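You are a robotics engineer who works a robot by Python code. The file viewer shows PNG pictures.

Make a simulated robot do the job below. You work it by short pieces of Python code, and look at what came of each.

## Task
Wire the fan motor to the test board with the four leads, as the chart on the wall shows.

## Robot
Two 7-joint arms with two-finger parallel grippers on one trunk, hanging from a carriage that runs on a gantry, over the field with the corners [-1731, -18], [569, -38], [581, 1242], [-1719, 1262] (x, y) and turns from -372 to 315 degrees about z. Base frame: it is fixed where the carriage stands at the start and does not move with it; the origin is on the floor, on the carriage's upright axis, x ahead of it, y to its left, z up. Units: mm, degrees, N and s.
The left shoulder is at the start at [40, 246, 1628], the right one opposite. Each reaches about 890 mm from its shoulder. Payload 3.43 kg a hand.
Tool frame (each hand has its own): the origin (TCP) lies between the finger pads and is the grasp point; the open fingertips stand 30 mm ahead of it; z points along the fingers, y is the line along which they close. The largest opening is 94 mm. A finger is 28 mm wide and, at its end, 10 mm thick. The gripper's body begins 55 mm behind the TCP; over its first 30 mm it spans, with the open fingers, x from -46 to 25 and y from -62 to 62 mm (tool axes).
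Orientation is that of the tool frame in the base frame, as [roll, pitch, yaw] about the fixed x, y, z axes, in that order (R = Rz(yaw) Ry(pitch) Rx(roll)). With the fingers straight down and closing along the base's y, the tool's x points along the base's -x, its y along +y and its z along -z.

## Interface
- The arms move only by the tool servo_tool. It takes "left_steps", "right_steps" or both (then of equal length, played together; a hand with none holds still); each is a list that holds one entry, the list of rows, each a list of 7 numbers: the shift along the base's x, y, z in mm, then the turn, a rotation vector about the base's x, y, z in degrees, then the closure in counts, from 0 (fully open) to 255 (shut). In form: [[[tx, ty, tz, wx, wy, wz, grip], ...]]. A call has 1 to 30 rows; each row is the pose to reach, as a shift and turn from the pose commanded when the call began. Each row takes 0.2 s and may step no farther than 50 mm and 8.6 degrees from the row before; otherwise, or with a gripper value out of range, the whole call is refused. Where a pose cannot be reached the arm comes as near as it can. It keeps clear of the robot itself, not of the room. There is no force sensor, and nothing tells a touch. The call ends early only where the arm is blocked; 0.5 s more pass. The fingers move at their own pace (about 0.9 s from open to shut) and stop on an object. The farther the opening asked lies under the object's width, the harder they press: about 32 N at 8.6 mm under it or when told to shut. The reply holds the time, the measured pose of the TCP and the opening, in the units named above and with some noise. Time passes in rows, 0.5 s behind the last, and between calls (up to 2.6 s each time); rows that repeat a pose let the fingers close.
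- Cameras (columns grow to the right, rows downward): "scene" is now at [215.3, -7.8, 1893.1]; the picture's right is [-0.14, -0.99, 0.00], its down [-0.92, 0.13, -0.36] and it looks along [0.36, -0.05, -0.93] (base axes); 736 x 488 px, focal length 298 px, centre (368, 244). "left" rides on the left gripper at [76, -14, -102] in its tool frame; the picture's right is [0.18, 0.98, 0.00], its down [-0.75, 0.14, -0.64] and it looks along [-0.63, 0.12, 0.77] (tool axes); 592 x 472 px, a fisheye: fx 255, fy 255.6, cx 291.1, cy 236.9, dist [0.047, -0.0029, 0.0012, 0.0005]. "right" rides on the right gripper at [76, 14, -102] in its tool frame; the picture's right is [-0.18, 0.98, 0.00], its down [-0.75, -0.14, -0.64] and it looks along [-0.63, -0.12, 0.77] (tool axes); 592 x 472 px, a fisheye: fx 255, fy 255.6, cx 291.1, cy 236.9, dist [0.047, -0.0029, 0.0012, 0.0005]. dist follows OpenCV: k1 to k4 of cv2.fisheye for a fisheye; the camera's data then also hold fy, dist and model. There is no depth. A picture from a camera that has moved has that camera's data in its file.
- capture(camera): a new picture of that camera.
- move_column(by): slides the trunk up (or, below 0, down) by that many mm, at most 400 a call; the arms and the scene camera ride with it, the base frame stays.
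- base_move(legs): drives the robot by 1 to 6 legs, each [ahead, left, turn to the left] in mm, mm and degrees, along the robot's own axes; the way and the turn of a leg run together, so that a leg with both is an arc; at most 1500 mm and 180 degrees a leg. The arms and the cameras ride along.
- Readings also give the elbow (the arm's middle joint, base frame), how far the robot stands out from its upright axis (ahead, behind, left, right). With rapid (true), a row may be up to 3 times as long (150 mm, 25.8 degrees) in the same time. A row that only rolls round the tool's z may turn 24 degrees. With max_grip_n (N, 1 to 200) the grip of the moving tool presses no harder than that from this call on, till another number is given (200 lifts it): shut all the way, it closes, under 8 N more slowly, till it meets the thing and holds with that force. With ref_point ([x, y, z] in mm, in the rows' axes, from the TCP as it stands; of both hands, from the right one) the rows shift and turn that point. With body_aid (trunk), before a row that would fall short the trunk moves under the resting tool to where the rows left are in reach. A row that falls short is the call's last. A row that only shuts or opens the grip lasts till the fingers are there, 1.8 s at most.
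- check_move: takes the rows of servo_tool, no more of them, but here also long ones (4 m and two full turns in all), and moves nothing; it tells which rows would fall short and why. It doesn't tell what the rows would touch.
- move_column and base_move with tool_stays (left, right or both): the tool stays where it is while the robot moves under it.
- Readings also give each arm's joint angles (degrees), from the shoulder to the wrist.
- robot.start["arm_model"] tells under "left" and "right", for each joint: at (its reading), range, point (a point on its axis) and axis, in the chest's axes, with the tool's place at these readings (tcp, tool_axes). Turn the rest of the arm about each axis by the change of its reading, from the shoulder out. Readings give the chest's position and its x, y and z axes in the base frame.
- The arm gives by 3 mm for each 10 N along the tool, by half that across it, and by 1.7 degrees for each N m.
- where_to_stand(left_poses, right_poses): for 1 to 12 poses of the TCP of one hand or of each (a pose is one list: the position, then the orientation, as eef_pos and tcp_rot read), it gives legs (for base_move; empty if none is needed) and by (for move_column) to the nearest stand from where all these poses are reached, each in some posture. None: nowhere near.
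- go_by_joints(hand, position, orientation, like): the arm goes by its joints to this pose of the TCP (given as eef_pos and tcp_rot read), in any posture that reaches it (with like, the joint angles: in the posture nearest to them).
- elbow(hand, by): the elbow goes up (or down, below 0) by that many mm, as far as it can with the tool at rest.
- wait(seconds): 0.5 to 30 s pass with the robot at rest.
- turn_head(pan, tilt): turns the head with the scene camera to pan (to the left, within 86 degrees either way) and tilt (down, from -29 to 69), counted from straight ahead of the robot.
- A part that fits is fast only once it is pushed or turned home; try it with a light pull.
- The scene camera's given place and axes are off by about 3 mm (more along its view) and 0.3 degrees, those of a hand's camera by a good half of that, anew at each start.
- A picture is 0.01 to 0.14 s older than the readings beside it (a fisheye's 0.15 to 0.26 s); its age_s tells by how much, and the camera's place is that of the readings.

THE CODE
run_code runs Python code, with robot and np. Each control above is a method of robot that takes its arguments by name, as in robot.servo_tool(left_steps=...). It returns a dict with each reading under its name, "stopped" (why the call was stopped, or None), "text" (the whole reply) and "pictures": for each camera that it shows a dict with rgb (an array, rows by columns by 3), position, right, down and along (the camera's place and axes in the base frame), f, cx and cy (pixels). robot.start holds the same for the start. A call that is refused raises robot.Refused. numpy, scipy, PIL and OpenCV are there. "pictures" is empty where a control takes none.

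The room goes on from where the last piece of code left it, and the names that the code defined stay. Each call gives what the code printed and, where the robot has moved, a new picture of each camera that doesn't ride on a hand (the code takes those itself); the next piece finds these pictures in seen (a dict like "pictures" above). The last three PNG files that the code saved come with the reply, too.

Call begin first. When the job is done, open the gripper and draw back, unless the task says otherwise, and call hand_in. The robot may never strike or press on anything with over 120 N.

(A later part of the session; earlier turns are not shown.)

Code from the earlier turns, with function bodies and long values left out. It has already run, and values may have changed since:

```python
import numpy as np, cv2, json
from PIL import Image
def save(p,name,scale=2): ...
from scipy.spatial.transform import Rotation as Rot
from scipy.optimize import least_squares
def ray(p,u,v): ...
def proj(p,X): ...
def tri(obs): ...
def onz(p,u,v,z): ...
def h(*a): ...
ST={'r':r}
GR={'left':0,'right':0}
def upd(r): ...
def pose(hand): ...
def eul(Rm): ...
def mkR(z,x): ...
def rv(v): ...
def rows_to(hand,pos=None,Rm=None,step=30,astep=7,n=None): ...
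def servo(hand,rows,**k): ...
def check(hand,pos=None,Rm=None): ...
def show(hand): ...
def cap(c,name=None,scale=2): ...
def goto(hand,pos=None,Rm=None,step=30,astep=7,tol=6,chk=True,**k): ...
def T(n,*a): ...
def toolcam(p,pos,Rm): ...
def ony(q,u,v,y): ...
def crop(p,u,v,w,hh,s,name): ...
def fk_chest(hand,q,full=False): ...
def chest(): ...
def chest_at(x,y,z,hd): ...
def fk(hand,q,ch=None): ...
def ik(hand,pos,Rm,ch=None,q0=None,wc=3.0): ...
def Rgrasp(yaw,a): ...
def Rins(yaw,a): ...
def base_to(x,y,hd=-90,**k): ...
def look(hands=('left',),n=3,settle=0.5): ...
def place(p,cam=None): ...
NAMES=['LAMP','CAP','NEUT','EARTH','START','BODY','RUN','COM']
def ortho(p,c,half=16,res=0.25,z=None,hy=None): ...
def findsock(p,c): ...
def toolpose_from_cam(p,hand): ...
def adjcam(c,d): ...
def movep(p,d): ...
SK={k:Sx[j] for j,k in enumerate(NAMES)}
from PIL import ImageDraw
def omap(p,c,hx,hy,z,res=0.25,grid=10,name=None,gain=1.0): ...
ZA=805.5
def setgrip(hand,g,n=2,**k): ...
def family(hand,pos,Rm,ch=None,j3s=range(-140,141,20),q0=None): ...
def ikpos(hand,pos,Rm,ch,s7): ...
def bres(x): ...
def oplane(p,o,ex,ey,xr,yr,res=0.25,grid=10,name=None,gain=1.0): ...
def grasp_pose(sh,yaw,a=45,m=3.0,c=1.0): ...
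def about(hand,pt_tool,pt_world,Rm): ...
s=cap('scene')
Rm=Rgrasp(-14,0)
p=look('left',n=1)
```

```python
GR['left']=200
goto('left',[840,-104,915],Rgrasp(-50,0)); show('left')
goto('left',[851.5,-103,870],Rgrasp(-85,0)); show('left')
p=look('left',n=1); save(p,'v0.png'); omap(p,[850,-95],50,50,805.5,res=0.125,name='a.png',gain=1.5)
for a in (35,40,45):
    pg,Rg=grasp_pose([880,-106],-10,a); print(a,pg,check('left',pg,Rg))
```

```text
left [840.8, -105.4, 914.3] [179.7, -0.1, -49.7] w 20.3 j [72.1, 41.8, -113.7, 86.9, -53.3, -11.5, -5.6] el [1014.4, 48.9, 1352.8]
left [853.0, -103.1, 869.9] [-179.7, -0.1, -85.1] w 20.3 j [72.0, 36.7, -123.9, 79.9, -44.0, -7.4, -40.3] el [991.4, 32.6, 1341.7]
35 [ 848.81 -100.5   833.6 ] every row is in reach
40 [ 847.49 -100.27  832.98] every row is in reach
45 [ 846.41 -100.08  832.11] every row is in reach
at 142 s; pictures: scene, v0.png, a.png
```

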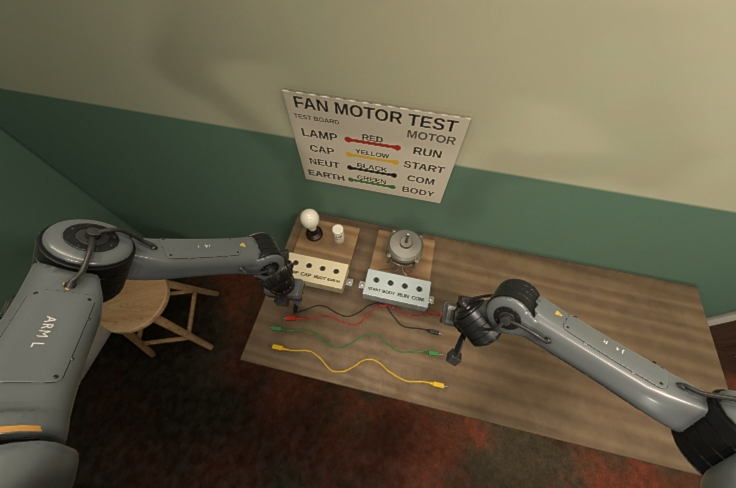

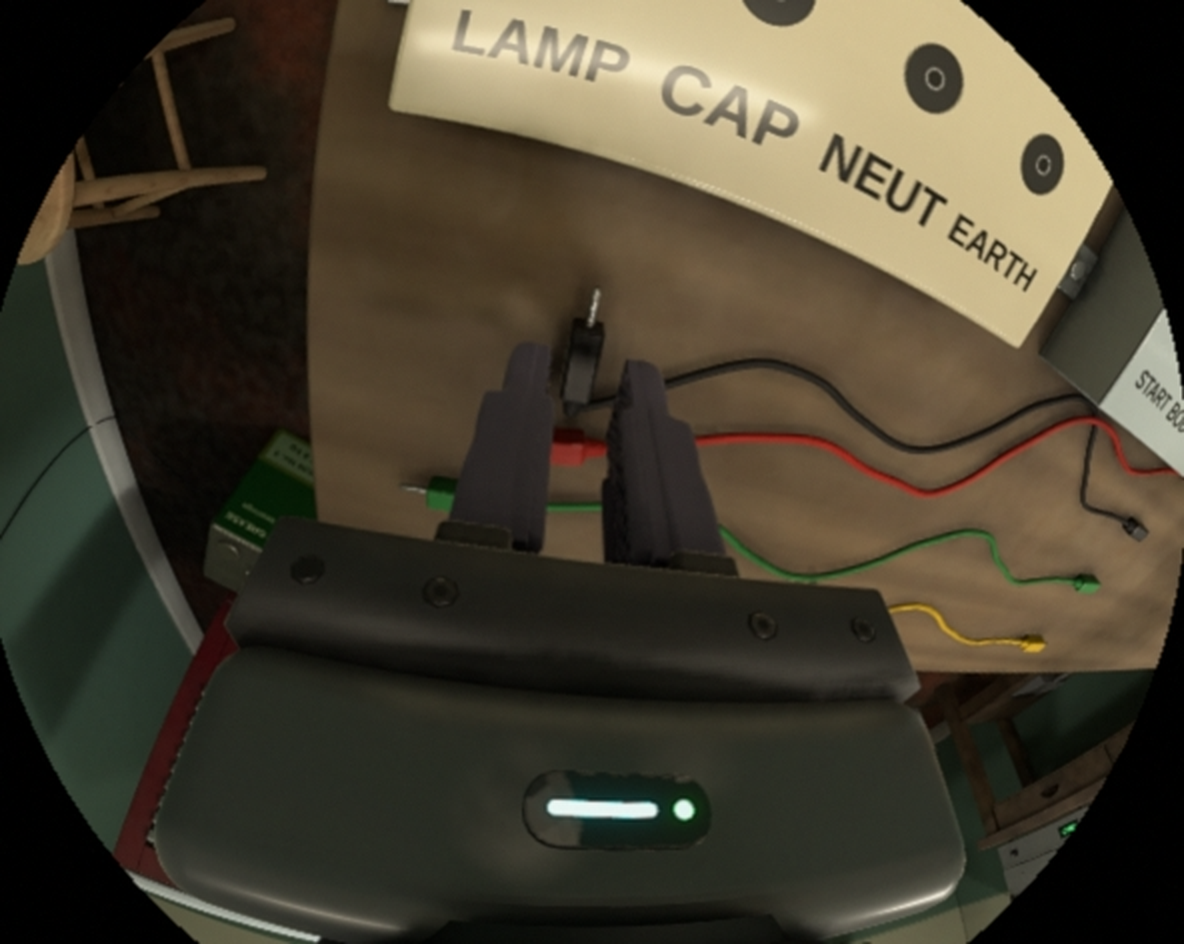

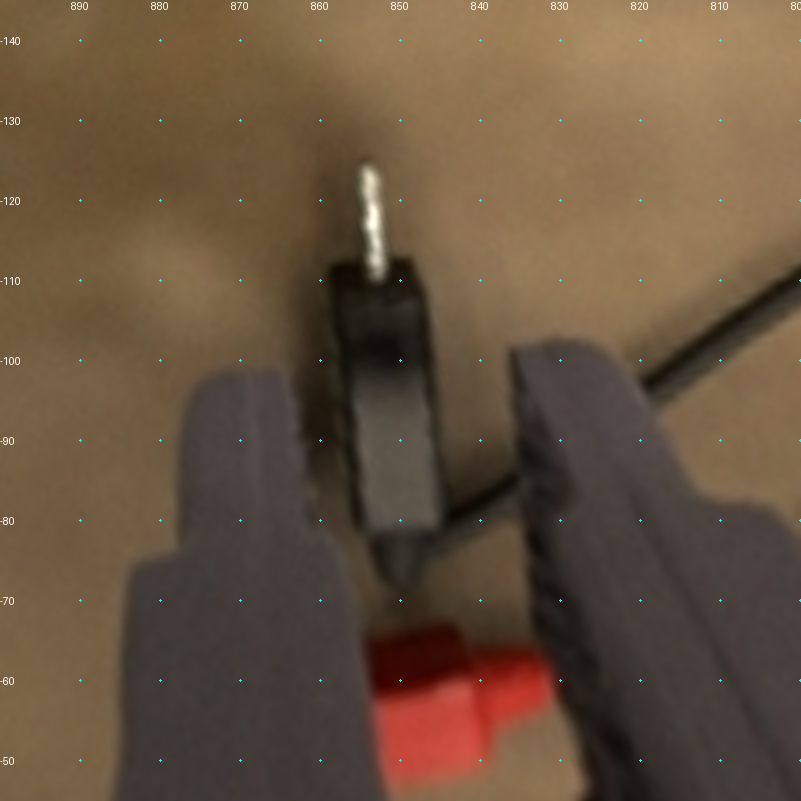

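```python
GR['left']=205
goto('left',[852.4,-105,848],Rgrasp(-85.3,0),step=10); show('left')
goto('left',[852.4,-105,833],Rgrasp(-85.3,0),step=5); upd(robot.wait(seconds=0.5)); show('left')
setgrip('left',255,n=5,max_grip_n=20); show('left')
goto('left',[852.4,-105,840],step=4)
goto('left',[876,-108,840],Rgrasp(-6,0),step=4,astep=5); show('left')
goto('left',[876,-108,833],step=3); show('left')
setgrip('left',200,n=3)
goto('left',[876,-108,875],step=12)
pg,Rg=grasp_pose([881,-108.5],-6,45)
goto('left',pg+[0,0,45],Rg,step=15,astep=5); show('left')
p=look('left',n=1); save(p,'v0.png'); omap(p,[865,-105],50,50,805.5,res=0.125,name='a.png',gain=1.5)
```

```text
left [850.9, -102.8, 848.4] [179.8, 0.1, -85.7] w 18.5 j [69.3, 34.6, -124.0, 75.4, -41.7, -6.0, -42.4] el [981.3, 36.3, 1328.2]
left [851.9, -107.4, 831.5] [179.7, 0.0, -85.2] w 18.5 j [67.2, 33.0, -124.0, 71.3, -40.4, -4.9, -43.1] el [974.1, 33.0, 1317.8]
left [852.4, -106.9, 833.4] [-179.8, 0.1, -85.2] w 11.1 j [67.2, 32.8, -124.0, 71.2, -40.7, -5.0, -42.9] el [969.0, 32.5, 1317.3]
left [877.9, -107.4, 840.6] [179.7, -0.2, -5.8] w 11.2 j [55.8, 40.1, -100.0, 70.1, -50.4, -13.8, 21.7] el [1005.0, 73.0, 1286.8]
left [875.4, -109.2, 833.0] [179.7, -0.1, -5.8] w 11.2 j [56.3, 38.7, -102.2, 68.5, -49.0, -12.5, 22.2] el [998.9, 70.8, 1286.3]
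left [846.3, -106.7, 878.5] [-179.6, -45.0, -6.0] w 20.3 j [61.5, 7.9, -120.7, 53.6, -84.0, -33.0, 58.9] el [828.7, 10.9, 1269.4]
at 158 s; pictures: scene, v0.png, a.png
```

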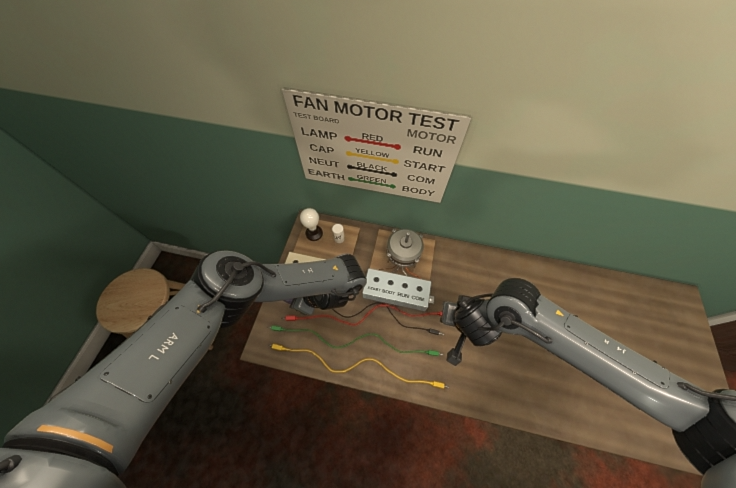

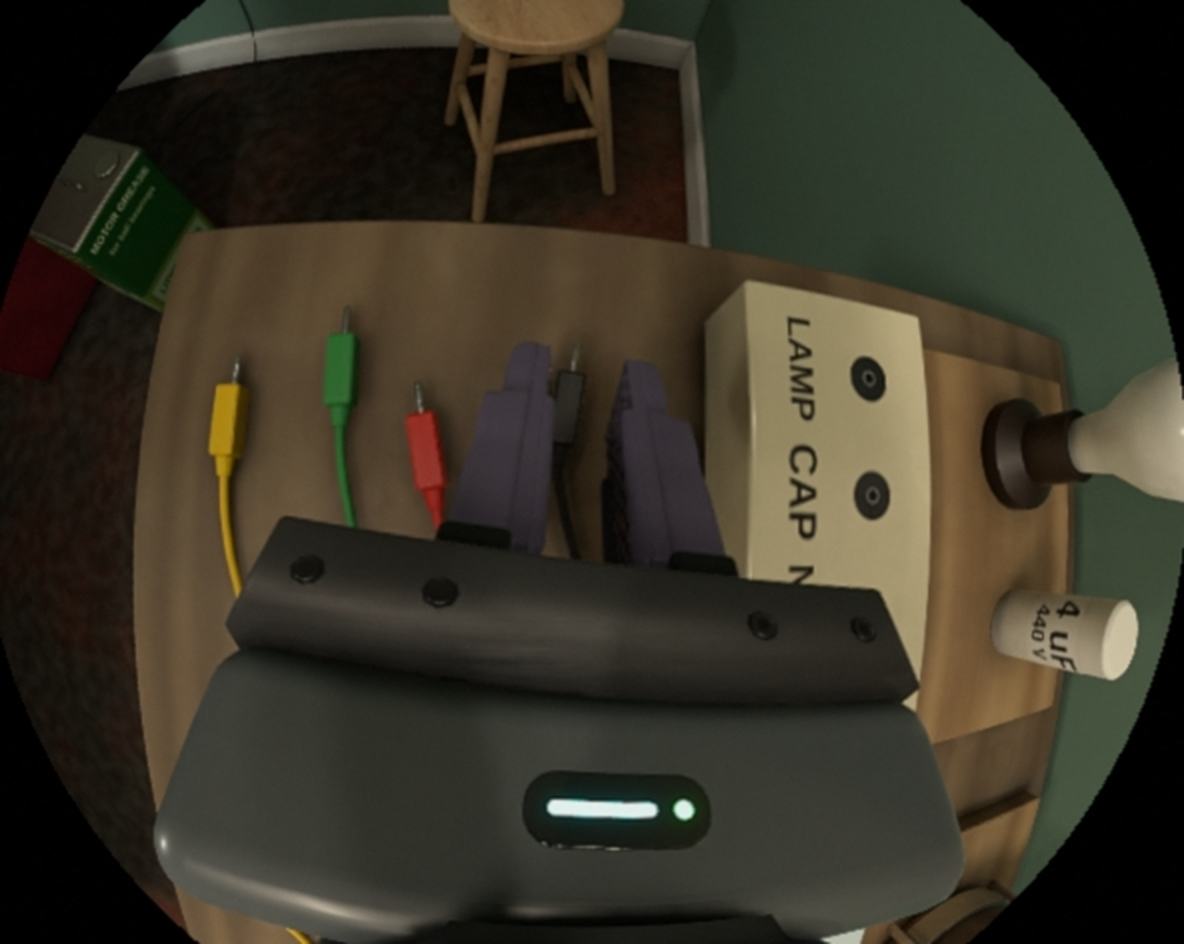

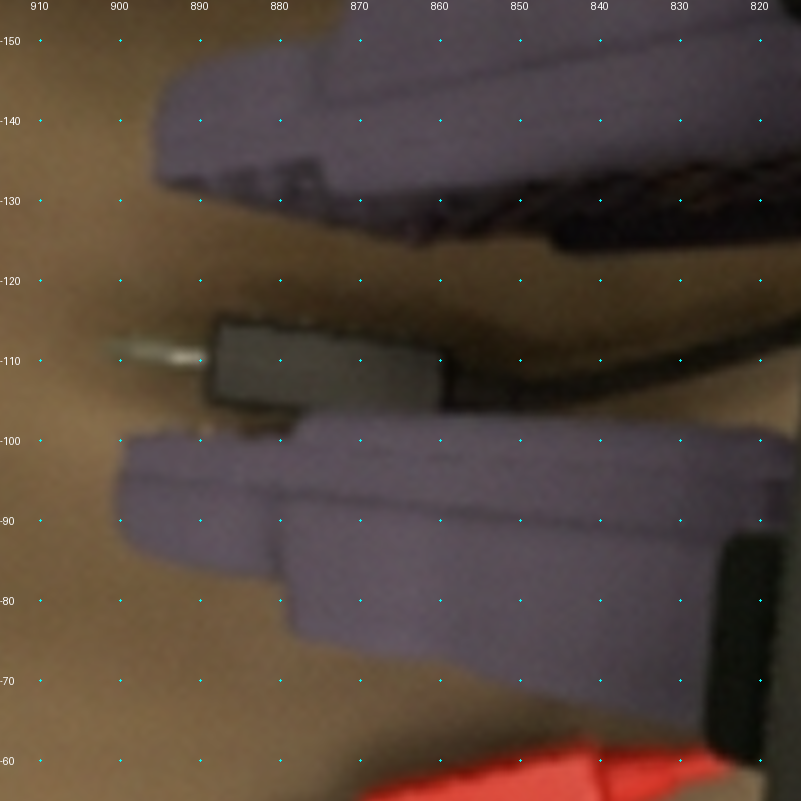

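```python
for i in range(4): upd(robot.wait(seconds=0.5)); print(ST['r']['left_eef_pos'],ST['r']['left_tcp_rot'],ST['r']['chest position'])
pg,Rg=grasp_pose([887.7,-110.3],-6,45); print(pg)
family('left',pg,Rg,j3s=range(-130,-29,10)); print()
family('left',np.array([795,-195,880.]),Rins(-90,45),j3s=range(-130,11,20));
servo('left',[[-10,0,0,0,0,0,170]]); GR['left']=170
for i in range(4): print(ST['r']['left_eef_pos'],ST['r']['left_tcp_rot'],ST['r']['chest position']); upd(robot.wait(seconds=0.5))
```

```text
[846.4, -106.6, 878.2] [-179.5, -44.9, -6.1] [564.5, 341.0, 1446.3]
[846.4, -106.6, 878.2] [-179.5, -44.9, -6.1] [564.5, 341.0, 1446.3]
[846.4, -106.6, 878.2] [-179.5, -44.9, -6.1] [564.5, 341.0, 1446.3]
[846.4, -106.6, 878.2] [-179.5, -44.9, -6.1] [564.5, 341.0, 1446.3]
[ 853.77 -106.73  832.11]
[  57.    2. -130.   42.  -75.  -26.   55.] [ 799.   26. 1247.]
[  55.    5. -120.   40.  -76.  -35.   50.] [ 811.   32. 1239.]
[  52.    7. -110.   40.  -77.  -44.   45.] [ 822.   38. 1230.]
[  50.    9. -100.   40.  -77.  -53.   40.] [ 833.   46. 1222.]
[ 46.  11. -90.  41. -76. -62.  34.] [ 844.   56. 1213.]
[ 43.  13. -80.  43. -73. -70.  28.] [ 856.   69. 1202.]
[ 38.  15. -70.  47. -68. -79.  18.] [ 869.   86. 1190.]
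[ 25.  21. -60.  63. -13. -92. -36.] [ 908.  149. 1158.]
[ 31.  18. -60.  55. -50. -88.  -2.] [ 891.  118. 1171.]
[  21.    3.  -50.   43.   72.  -72. -120.] [ 804.  162. 1136.]
[  20.   -2.  -40.   41.   75.  -63. -128.] [ 781.  164. 1137.]
[  19.   -6.  -30.   40.   77.  -53. -134.] [ 763.  164. 1139.]

[  65.   34. -130.   84.    6.  -44.  118.] [ 983.   43. 1306.]
[  52.   40. -110.   83.    7.  -43.  100.] [1006.   87. 1268.]
[ 39.  42. -90.  83.   8. -42.  84.] [1012.  130. 1233.]
[ 25.  39. -70.  83.   8. -40.  69.] [1003.  172. 1197.]
[ 13.  33. -50.  83.   8. -39.  52.] [ 977.  216. 1162.]
[  3.  22. -30.  84.   6. -37.  32.] [ 925.  258. 1129.]
[ -3.   6. -10.  84.   4. -36.   9.] [ 843.  286. 1108.]
[ -3. -12.  10.  84.   0. -35. -15.] [ 748.  285. 1112.]
[835.4, -105.4, 876.7] [-179.6, -44.9, -6.1] [564.4, 341.0, 1446.6]
[835.6, -105.4, 876.7] [-179.5, -44.9, -6.1] [564.5, 341.0, 1446.6]
[835.7, -105.4, 876.7] [-179.5, -44.9, -6.1] [564.5, 341.0, 1446.6]
[835.6, -105.4, 876.7] [-179.5, -44.9, -6.1] [564.5, 341.0, 1446.6]
at 163 s; pictures: scene
```

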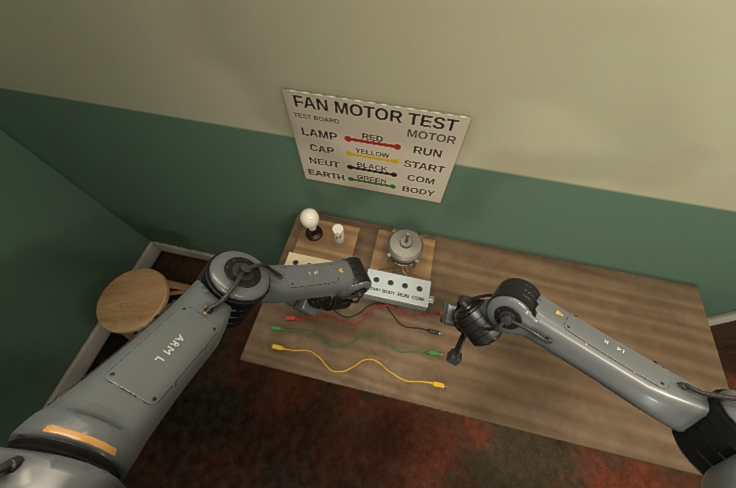

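```python
def fixpose(p,excl=(),verbose=False,sp=0.7,sa=0.1):
    ob=[]
    for k in NAMES:
        if k in excl: continue
        f=findsock(p,SK[k])
        if f and f[2][1]-f[2][0]<0.5 and np.linalg.norm(f[1]-SK[k])<7: ob.append((k,f[0]))
    def res(d):
        q=place(movep(p,d)); return np.r_[np.ravel([(proj(q,SK[k])-uv)/0.07 for k,uv in ob]),d[:3]/sp,d[3:]/sa]
    o=least_squares(res,np.zeros(6)); q=place(movep(p,o.x)); q['d']=o.x; q['used']=[k for k,_ in ob]
    q['sig']=np.sqrt(np.diag(np.linalg.inv(o.jac.T@o.jac)))
    if verbose: print('fix',q['used'],o.x,'chi',round(2*o.cost,1))
    return q
p0=fixpose(look('left',n=1,settle=0),verbose=True); v0=p0['tool']['left'][0]; r0=pose('left')[0]; cum=np.zeros(3)
for d in [(0,0,0),(1,0,0),(1,0,0),(0,1,0),(0,1,0),(0,0,1),(0,0,1),(-2,-2,-2),(0,0,10),(0,0,-10)]:
    servo('left',[list(d)+[0,0,0,GR['left']]]); cum+=d
    p=fixpose(look('left',n=1,settle=0)); print('cmd',cum,'read',pose('left')[0]-r0,'vis',p['tool']['left'][0]-v0,len(p['used']))
```

```text
fix ['LAMP', 'CAP'] [ 0.11 -0.72  0.06 -0.01 -0.   -0.01] chi 1.2
cmd [0. 0. 0.] read [0. 0. 0.] vis [-0.    0.01  0.02] 2
cmd [1. 0. 0.] read [1.4 0.3 0.7] vis [0.91 0.21 0.09] 2
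cmd [2. 0. 0.] read [ 1.6 -0.4  0.7] vis [ 1.28 -0.41  0.1 ] 2
cmd [2. 1. 0.] read [ 1.6 -0.4  0.7] vis [ 1.34 -0.43  0.09] 2
cmd [2. 2. 0.] read [1.9 1.6 0.3] vis [ 1.31  1.4  -0.12] 2
cmd [2. 2. 1.] read [1.9 1.4 1.3] vis [1.31 1.46 1.02] 2
cmd [2. 2. 2.] read [0.9 0.5 2.4] vis [1.29 1.33 1.96] 2
cmd [0. 0. 0.] read [ 0.  -1.3  0.1] vis [-0.16 -1.01 -0.29] 2
cmd [ 0.  0. 10.] read [ 0.8 -2.  10.6] vis [-0.3  -1.35 10.  ] 2
cmd [0. 0. 0.] read [ 1.1 -2.6  0.6] vis [-0.28 -1.82  0.4 ] 2
at 173 s; pictures: scene
```

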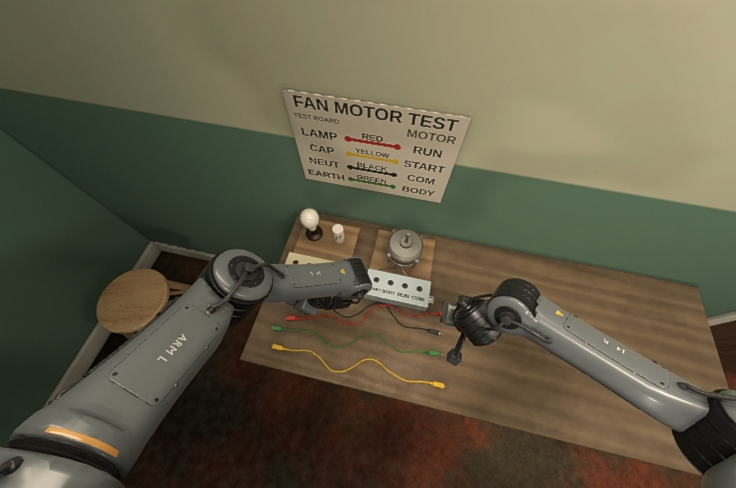

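```python
pA=fixpose(look('left',n=2,settle=0),verbose=True)
pg,Rg=grasp_pose([887.7,-110.3],-6,45)
goto('left',pg+[0,0,14],Rg,step=10); show('left')
pB=fixpose(look('left',n=2),verbose=True)
a=omap(pA,[875,-108],36,20,805.5,res=0.0625,grid=5,gain=1.8); b=omap(pB,[875,-108],36,20,805.5,res=0.0625,grid=5,gain=1.8)
def stack(ims,name,hor=False):
    W=sum(i.width for i in ims) if hor else max(i.width for i in ims); H=max(i.height for i in ims) if hor else sum(i.height for i in ims)
    I=Image.new('RGB',(W,H)); o=0
    for i in ims: I.paste(i,(o,0) if hor else (0,o)); o+=i.width if hor else i.height
    I.save(name)
stack([a,b],'a.png'); save(pB,'v0.png'); print(pA['position'],pB['position'])
```

```text
fix ['LAMP', 'CAP'] [-1.17 -0.    0.01 -0.   -0.01 -0.07] chi 3.4
left [852.4, -105.3, 846.2] [179.7, -45.0, -6.2] w 30.8 j [59.0, 4.4, -127.6, 46.6, -77.0, -28.7, 56.4] el [811.4, 19.4, 1251.3]
fix ['LAMP', 'CAP'] [ 0.69 -0.64 -1.14  0.05  0.01  0.01] chi 5.3
[ 819.52  -92.95 1004.12] [837.26 -89.89 972.04]
at 177 s; pictures: scene, a.png, v0.png
```

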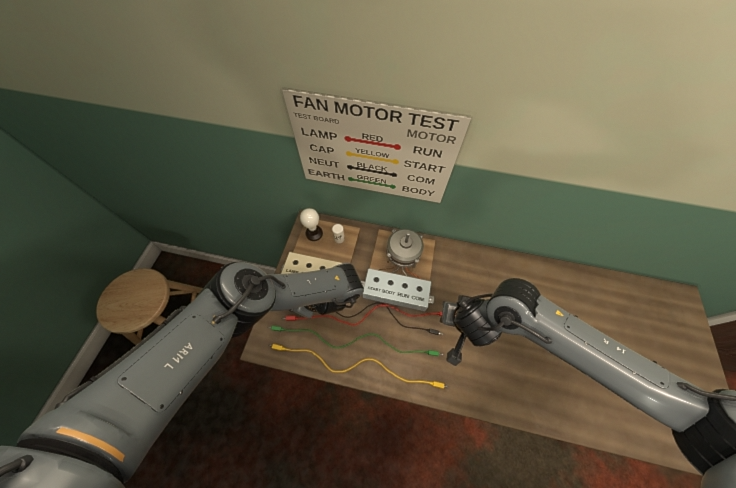

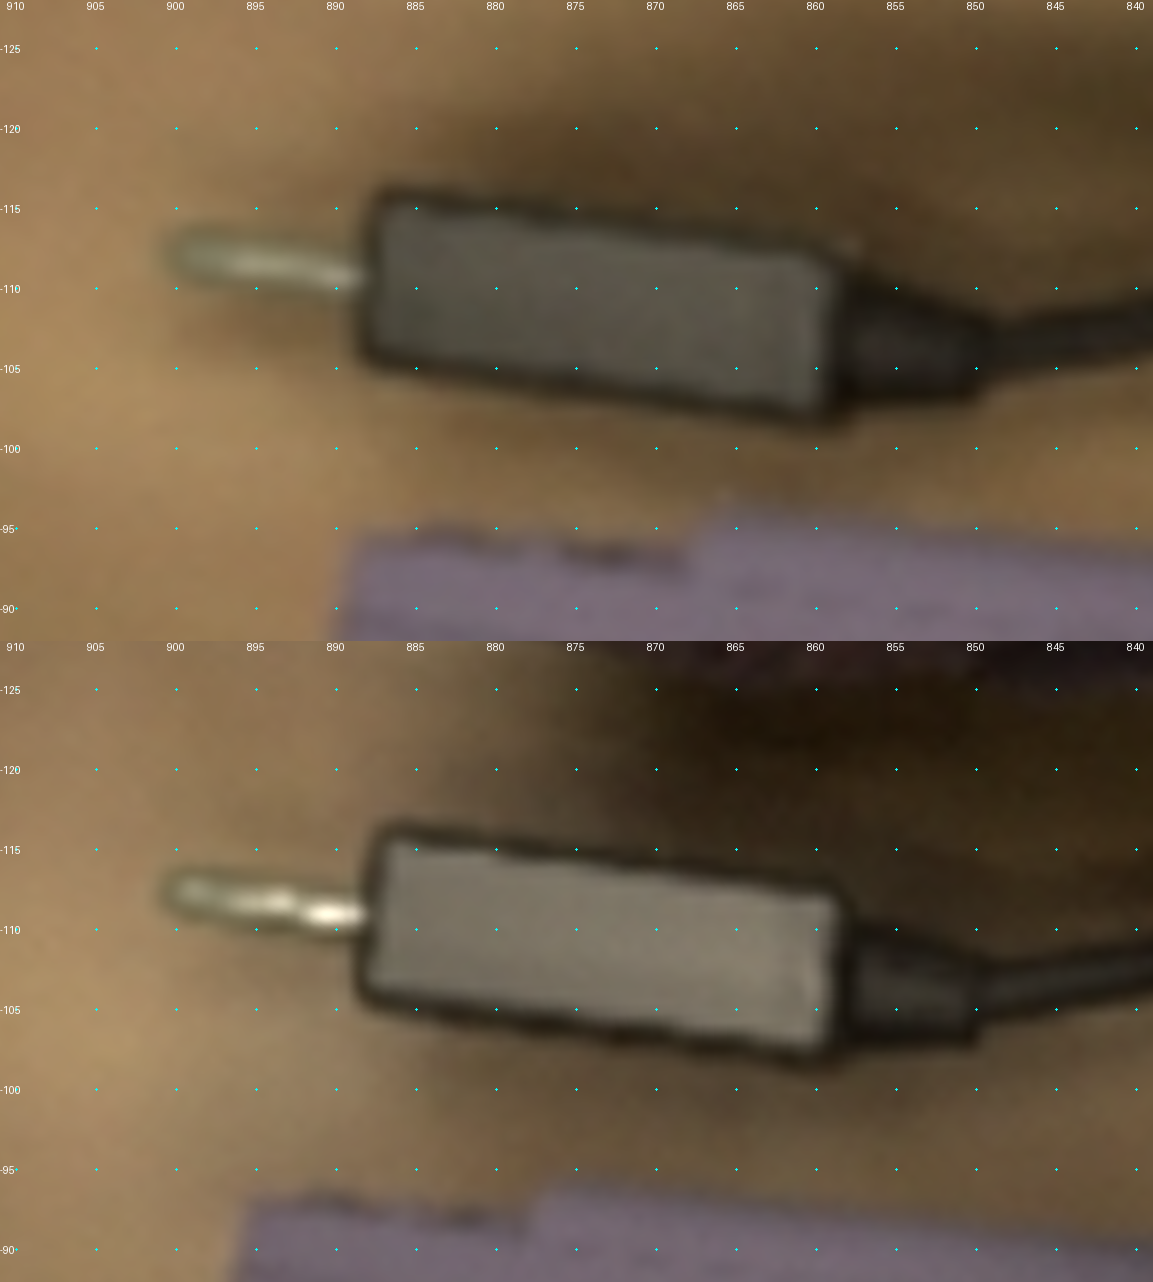

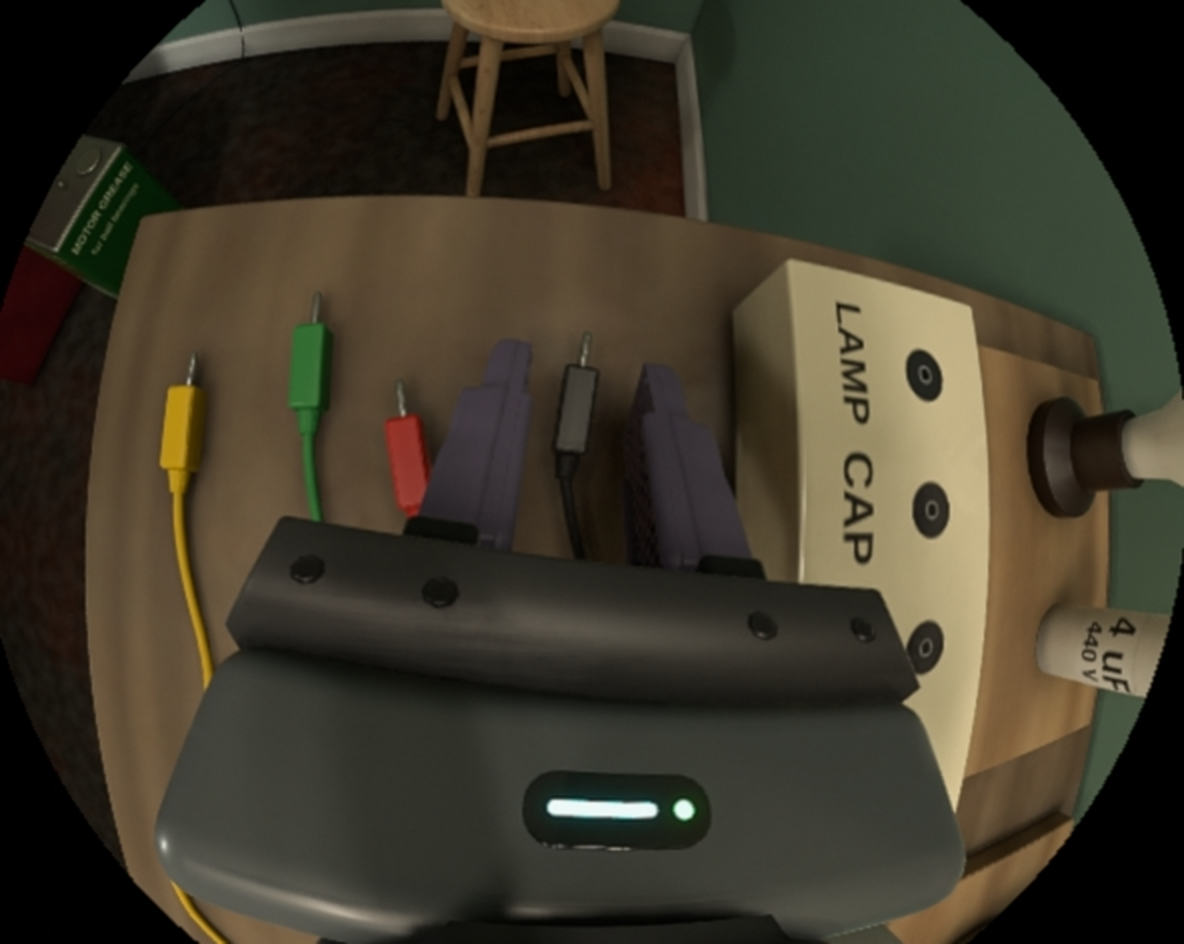

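```python
def nudge(hand,d,w=(0,0,0),n=1,**k):
    d=np.array(d,float);w=np.array(w,float)
    return servo(hand,[list(d*i/n)+list(w*i/n)+[GR[hand]] for i in range(1,n+1)],**k)
def vis_to(p,pos,Rm=None,n=2):
    hand=p['hand']; p0,R0=p['tool'][hand]
    w=np.zeros(3) if Rm is None else np.degrees(Rot.from_matrix(Rm@R0.T).as_rotvec())
    return nudge(hand,np.array(pos)-p0,w,n)
pg,Rg=grasp_pose([886.6,-110.7],-7.3,45,m=3.0,c=1.2); print(pg)
GR['left']=190
vis_to(pB,pg+[0,0,3],Rg,n=3); p=fixpose(look('left',n=1),verbose=True); print(p['tool']['left'][0]-pg)
vis_to(p,pg,Rg,n=2); pC=fixpose(look('left',n=1),verbose=True); print(pC['tool']['left'][0]-pg)
setgrip('left',255,n=6,max_grip_n=200); show('left')
pD=fixpose(look('left',n=2),verbose=True); print(pD['tool']['left'][0]-pg,eul(pD['tool']['left'][1]))
a=omap(pC,[880,-108],31,18,805.5,res=0.0625,grid=5,gain=1.8); b=omap(pD,[880,-108],31,18,805.5,res=0.0625,grid=5,gain=1.8); stack([a,b],'a.png')
```

```text
[ 852.76 -106.37  832.31]
fix ['LAMP', 'CAP', 'NEUT'] [-0.37 -0.35 -0.02  0.   -0.03 -0.07] chi 1.7
[0.16 0.62 2.37]
fix ['LAMP', 'CAP', 'NEUT'] [-0.04 -1.62 -0.12  0.01 -0.07 -0.09] chi 7.8
[-0.6  -0.35  0.76]
left [852.2, -105.0, 833.2] [-179.7, -44.9, -7.2] w 10.8 j [57.2, 2.9, -128.3, 42.6, -74.9, -28.2, 53.6] el [802.4, 28.7, 1248.0]
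fix ['LAMP', 'CAP', 'NEUT'] [-0.08 -1.67 -0.1   0.01 -0.08 -0.11] chi 8.8
[-0.65 -0.31  0.78] [-179.72  -44.98   -7.33]
at 185 s; pictures: scene, a.png
```

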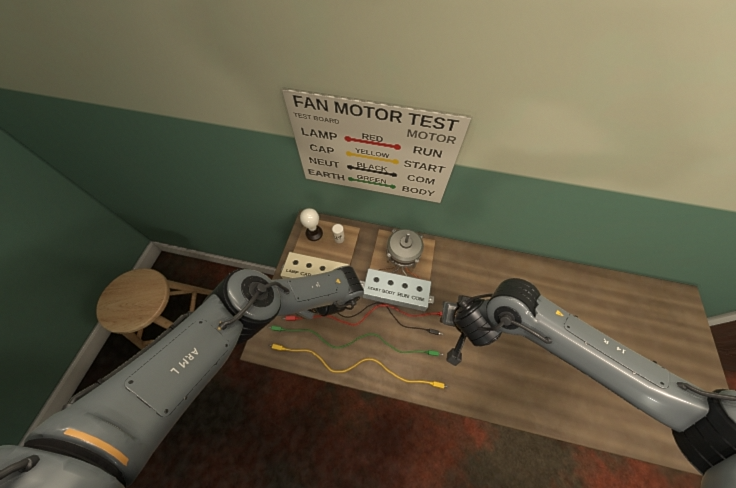

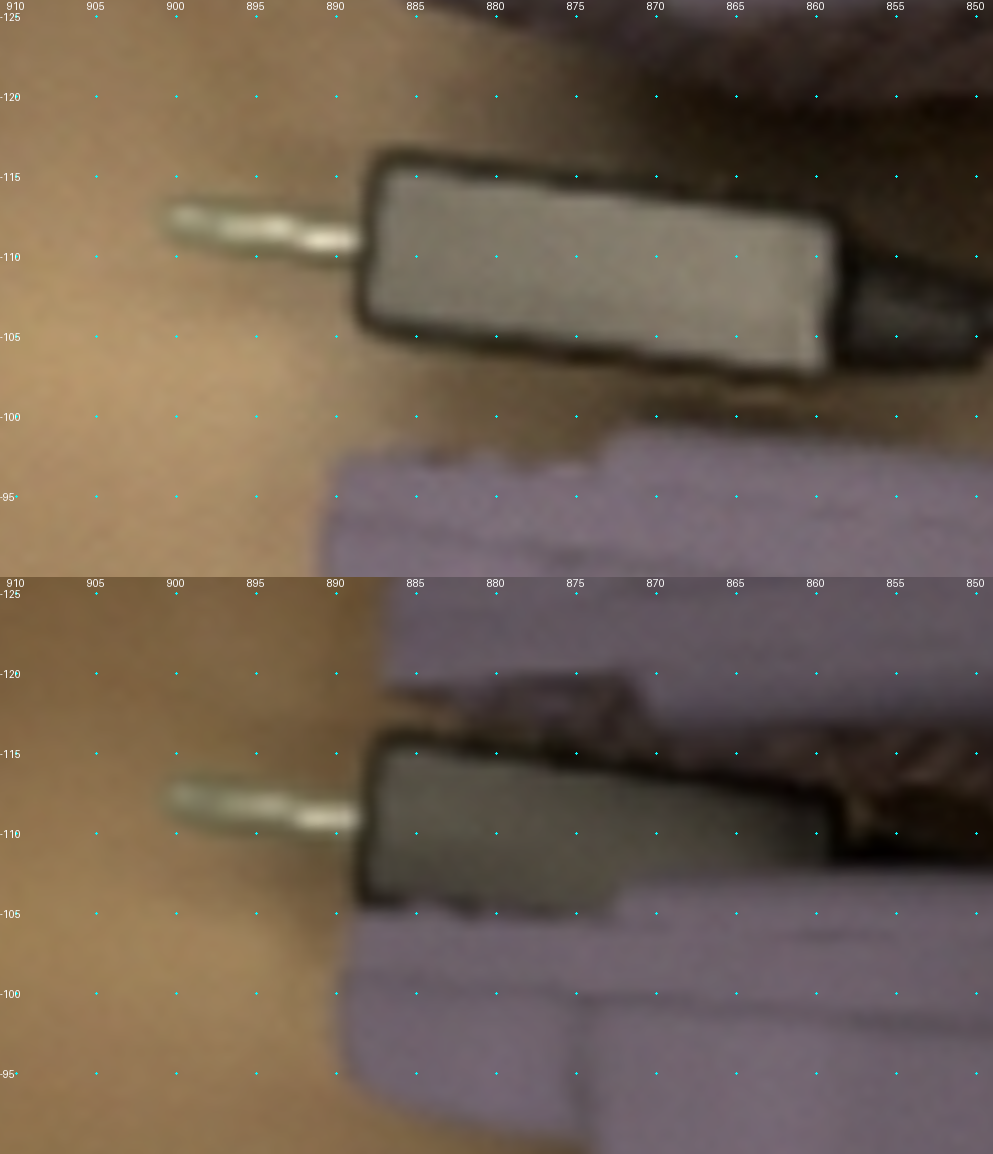

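```python
HOLD={}
def record(p,tip_xy,yaw):
    pos,Rm=p['tool'][p['hand']]; tip=np.array([tip_xy[0],tip_xy[1],ZA]); ax=np.array([np.cos(np.radians(yaw)),np.sin(np.radians(yaw)),0])
    HOLD[p['hand']]=dict(tip=Rm.T@(tip-pos),ax=Rm.T@ax,ref=p); print(HOLD[p['hand']]['tip'],HOLD[p['hand']]['ax'])
def ins_pose(hand,tipw,yaw=-90,a=45):
    H=HOLD[hand]; Rm=Rins(yaw,a); v=Rm@H['ax']; w=np.cross(v,[0,0,-1]); Rm=Rot.from_rotvec(w).as_matrix()@Rm
    return np.array(tipw,float)-Rm@H['tip'],Rm
def path_rows(hand,keys,pt,step=15,astep=6,ns=None):
    # keys: list of (pos,Rm) of the tool; the tool point pt goes straight between them
    p0,R0=pose(hand); rows=[]; pa,Ra=p0,R0
    for j,(pb,Rb) in enumerate(keys):
        A=pa+Ra@pt; B=pb+Rb@pt; w=Rot.from_matrix(Rb@Ra.T).as_rotvec()
        n=ns[j] if ns else int(max(1,np.ceil(np.linalg.norm(B-A)/step),np.ceil(np.degrees(np.linalg.norm(w))/astep)))
        for i in range(1,n+1):
            Ri=Rot.from_rotvec(w*i/n).as_matrix()@Ra; Pi=A+(B-A)*i/n-Ri@pt
            rows.append([float(x) for x in list(Pi-p0)+list(np.degrees(Rot.from_matrix(Ri@R0.T).as_rotvec()))+[GR[hand]]])
        pa,Ra=pb,Rb
    return rows
def run_path(hand,keys,pt,**k):
    rows=path_rows(hand,keys,pt,**k); assert len(rows)<=30,len(rows)
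    t=robot.check_move(**{hand+'_steps':[rows]})['text']
    if 'every row' not in t: raise RuntimeError(t)
    r=servo(hand,rows); e=np.linalg.norm(pose(hand)[0]-keys[-1][0])
    if e>6 or r['stopped']: print(r['text']); raise RuntimeError('short')
    return r
record(pD,[901.2,-112.5],-7.3)
p_,R_=pose('left'); H=HOLD['left']; joint=H['tip']-52*H['ax']
run_path('left',[(p_+[-3,0,30],R_),(p_+[-20,0,75],R_)],joint,step=10); show('left')
run_path('left',[ins_pose('left',[805,-140,875])],joint); show('left')
p=look('left',n=1); save(p,'v0.png'); s=cap('scene'); crop(s,350,310,220,160,5,'a.png');
```

```text
[15.46 -0.21 54.46] [0.71 0.   0.71]
left [832.8, -108.5, 906.9] [-180.0, -45.0, -7.1] w 10.8 j [69.7, 5.3, -131.7, 63.7, -83.6, -22.6, 67.5] el [816.6, -8.3, 1309.4]
left [805.6, -108.7, 925.2] [-179.8, 45.2, 90.2] w 10.9 j [59.3, 49.1, -124.3, 104.0, 20.6, -52.8, 95.7] el [1050.0, 102.1, 1311.4]
at 192 s; pictures: scene, v0.png, a.png
```

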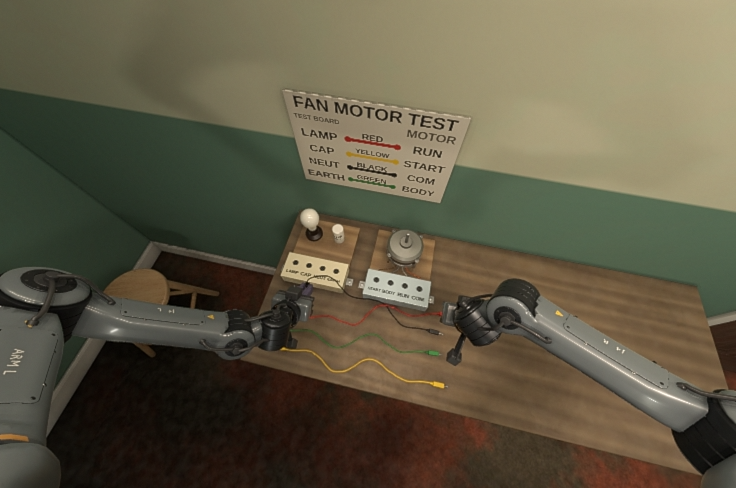

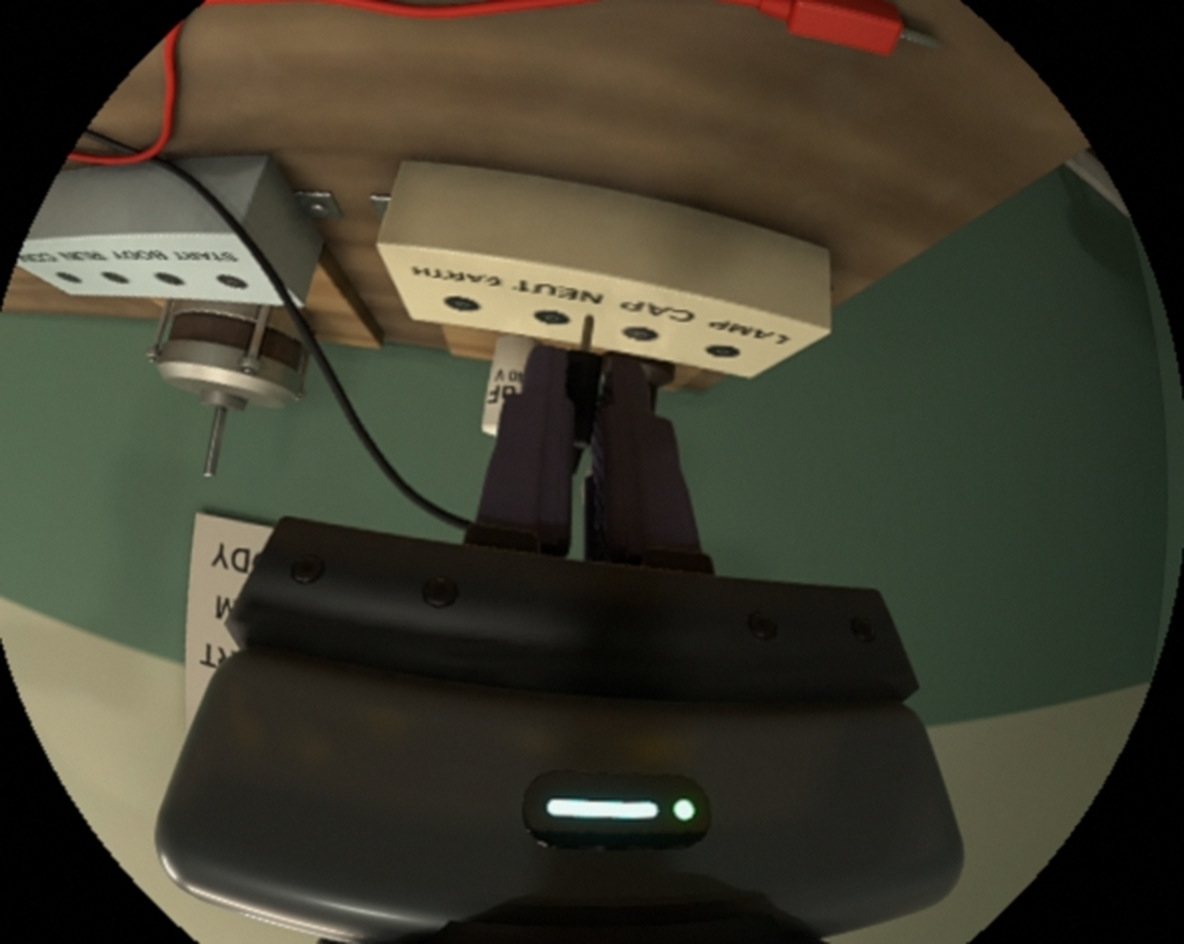

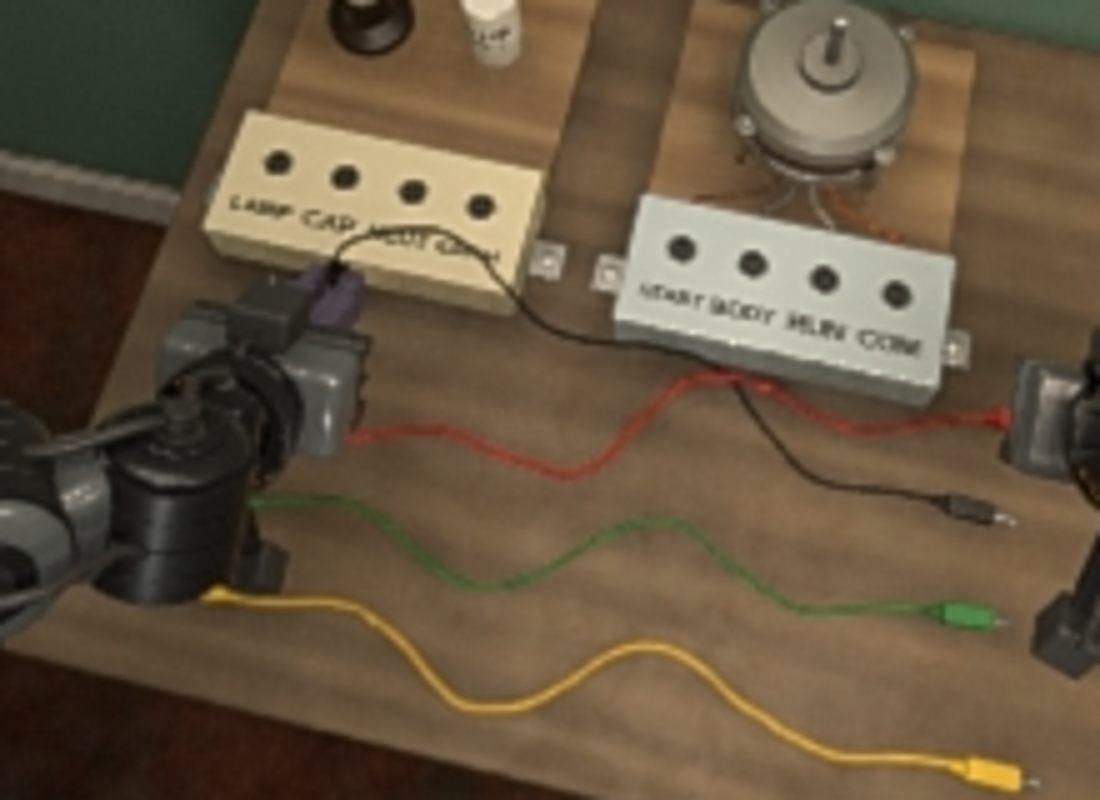

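```python
run_path('left',[ins_pose('left',SK['NEUT']+[0,0,25]),ins_pose('left',SK['NEUT']+[0,0,8])],joint,step=12); show('left')
GR['right']=150
goto('right',[520,-140,980],Rins(-45,55)); goto('right',[625,-195,925],Rins(-15,45)); show('right')
def tipw(p,hand):
    pos,Rm=p['tool'][hand]; return pos+Rm@HOLD[hand]['tip'],Rm@HOLD[hand]['ax']
def zoom(p,c,pts=(),half=26,s=14,gain=1.3,flip=True):
    u,v=proj(p,c); u0=int(round(u-half)); v0=int(round(v-half))
    im=Image.fromarray(np.clip(np.asarray(p['rgb'])*gain,0,255).astype(np.uint8)).crop((u0,v0,u0+2*half,v0+2*half)).resize((2*half*s,)*2,Image.BICUBIC)
    d=ImageDraw.Draw(im)
    for X,col in pts:
        a,b=(proj(p,X)-[u0,v0]+.5)*s; d.ellipse((a-2.5,b-2.5,a+2.5,b+2.5),fill=col)
    return im.rotate(180) if flip else im
def status(hand,sock,other=None,n=2,name='a.png',excl=()):
    hs=(hand,other) if other else (hand,)
    L_=look(hs,n=n,settle=0.5)
    p=fixpose(L_[hand] if other else L_,excl=(sock,)+tuple(excl),verbose=True); t,ax=tipw(p,hand)
    print('tip-socket',t-SK[sock],'axis tilt deg',np.degrees(ax[:2]),'w',ST['r'][hand+'_grip_width'])
    pts=[(t,(255,0,0)),(t-7*ax,(255,0,0)),(t-14.5*ax,(255,255,0)),(SK[sock],(0,255,0))]
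    ims=[zoom(p,SK[sock]+[0,0,9],pts)]
    if other:
        q=fixpose(L_[other],excl=(sock,)+tuple(excl),verbose=True); ims.append(zoom(q,SK[sock]+[0,0,9],pts,half=20,s=18)); p['other']=q
    stack(ims,name,hor=True); return p
p=status('left','NEUT','right'); save(p['other'],'v1.png'); save(p,'v0.png')
```

```text
left [794.3, -194.3, 902.3] [-179.8, 44.7, 90.0] w 10.9 j [57.7, 41.6, -113.9, 88.0, 4.7, -44.6, 104.4] el [1012.9, 78.4, 1288.8]
right [624.3, -195.2, 924.7] [179.6, 44.9, 165.1] w 38.7 j [59.1, 14.4, -101.8, 62.0, -20.3, 7.0, 57.1] el [262.2, 18.0, 1270.4]
fix ['LAMP', 'CAP', 'EARTH', 'START', 'BODY'] [ 0.89 -1.06  1.04 -0.03 -0.03  0.15] chi 14.8
tip-socket [ 0.42 -1.67  7.43] axis tilt deg [0.06 0.29] w 10.8
fix ['EARTH', 'START', 'BODY'] [-1.02 -0.32 -0.77 -0.    0.1   0.22] chi 10.4
at 200 s; pictures: scene, a.png, v1.png, v0.png
```

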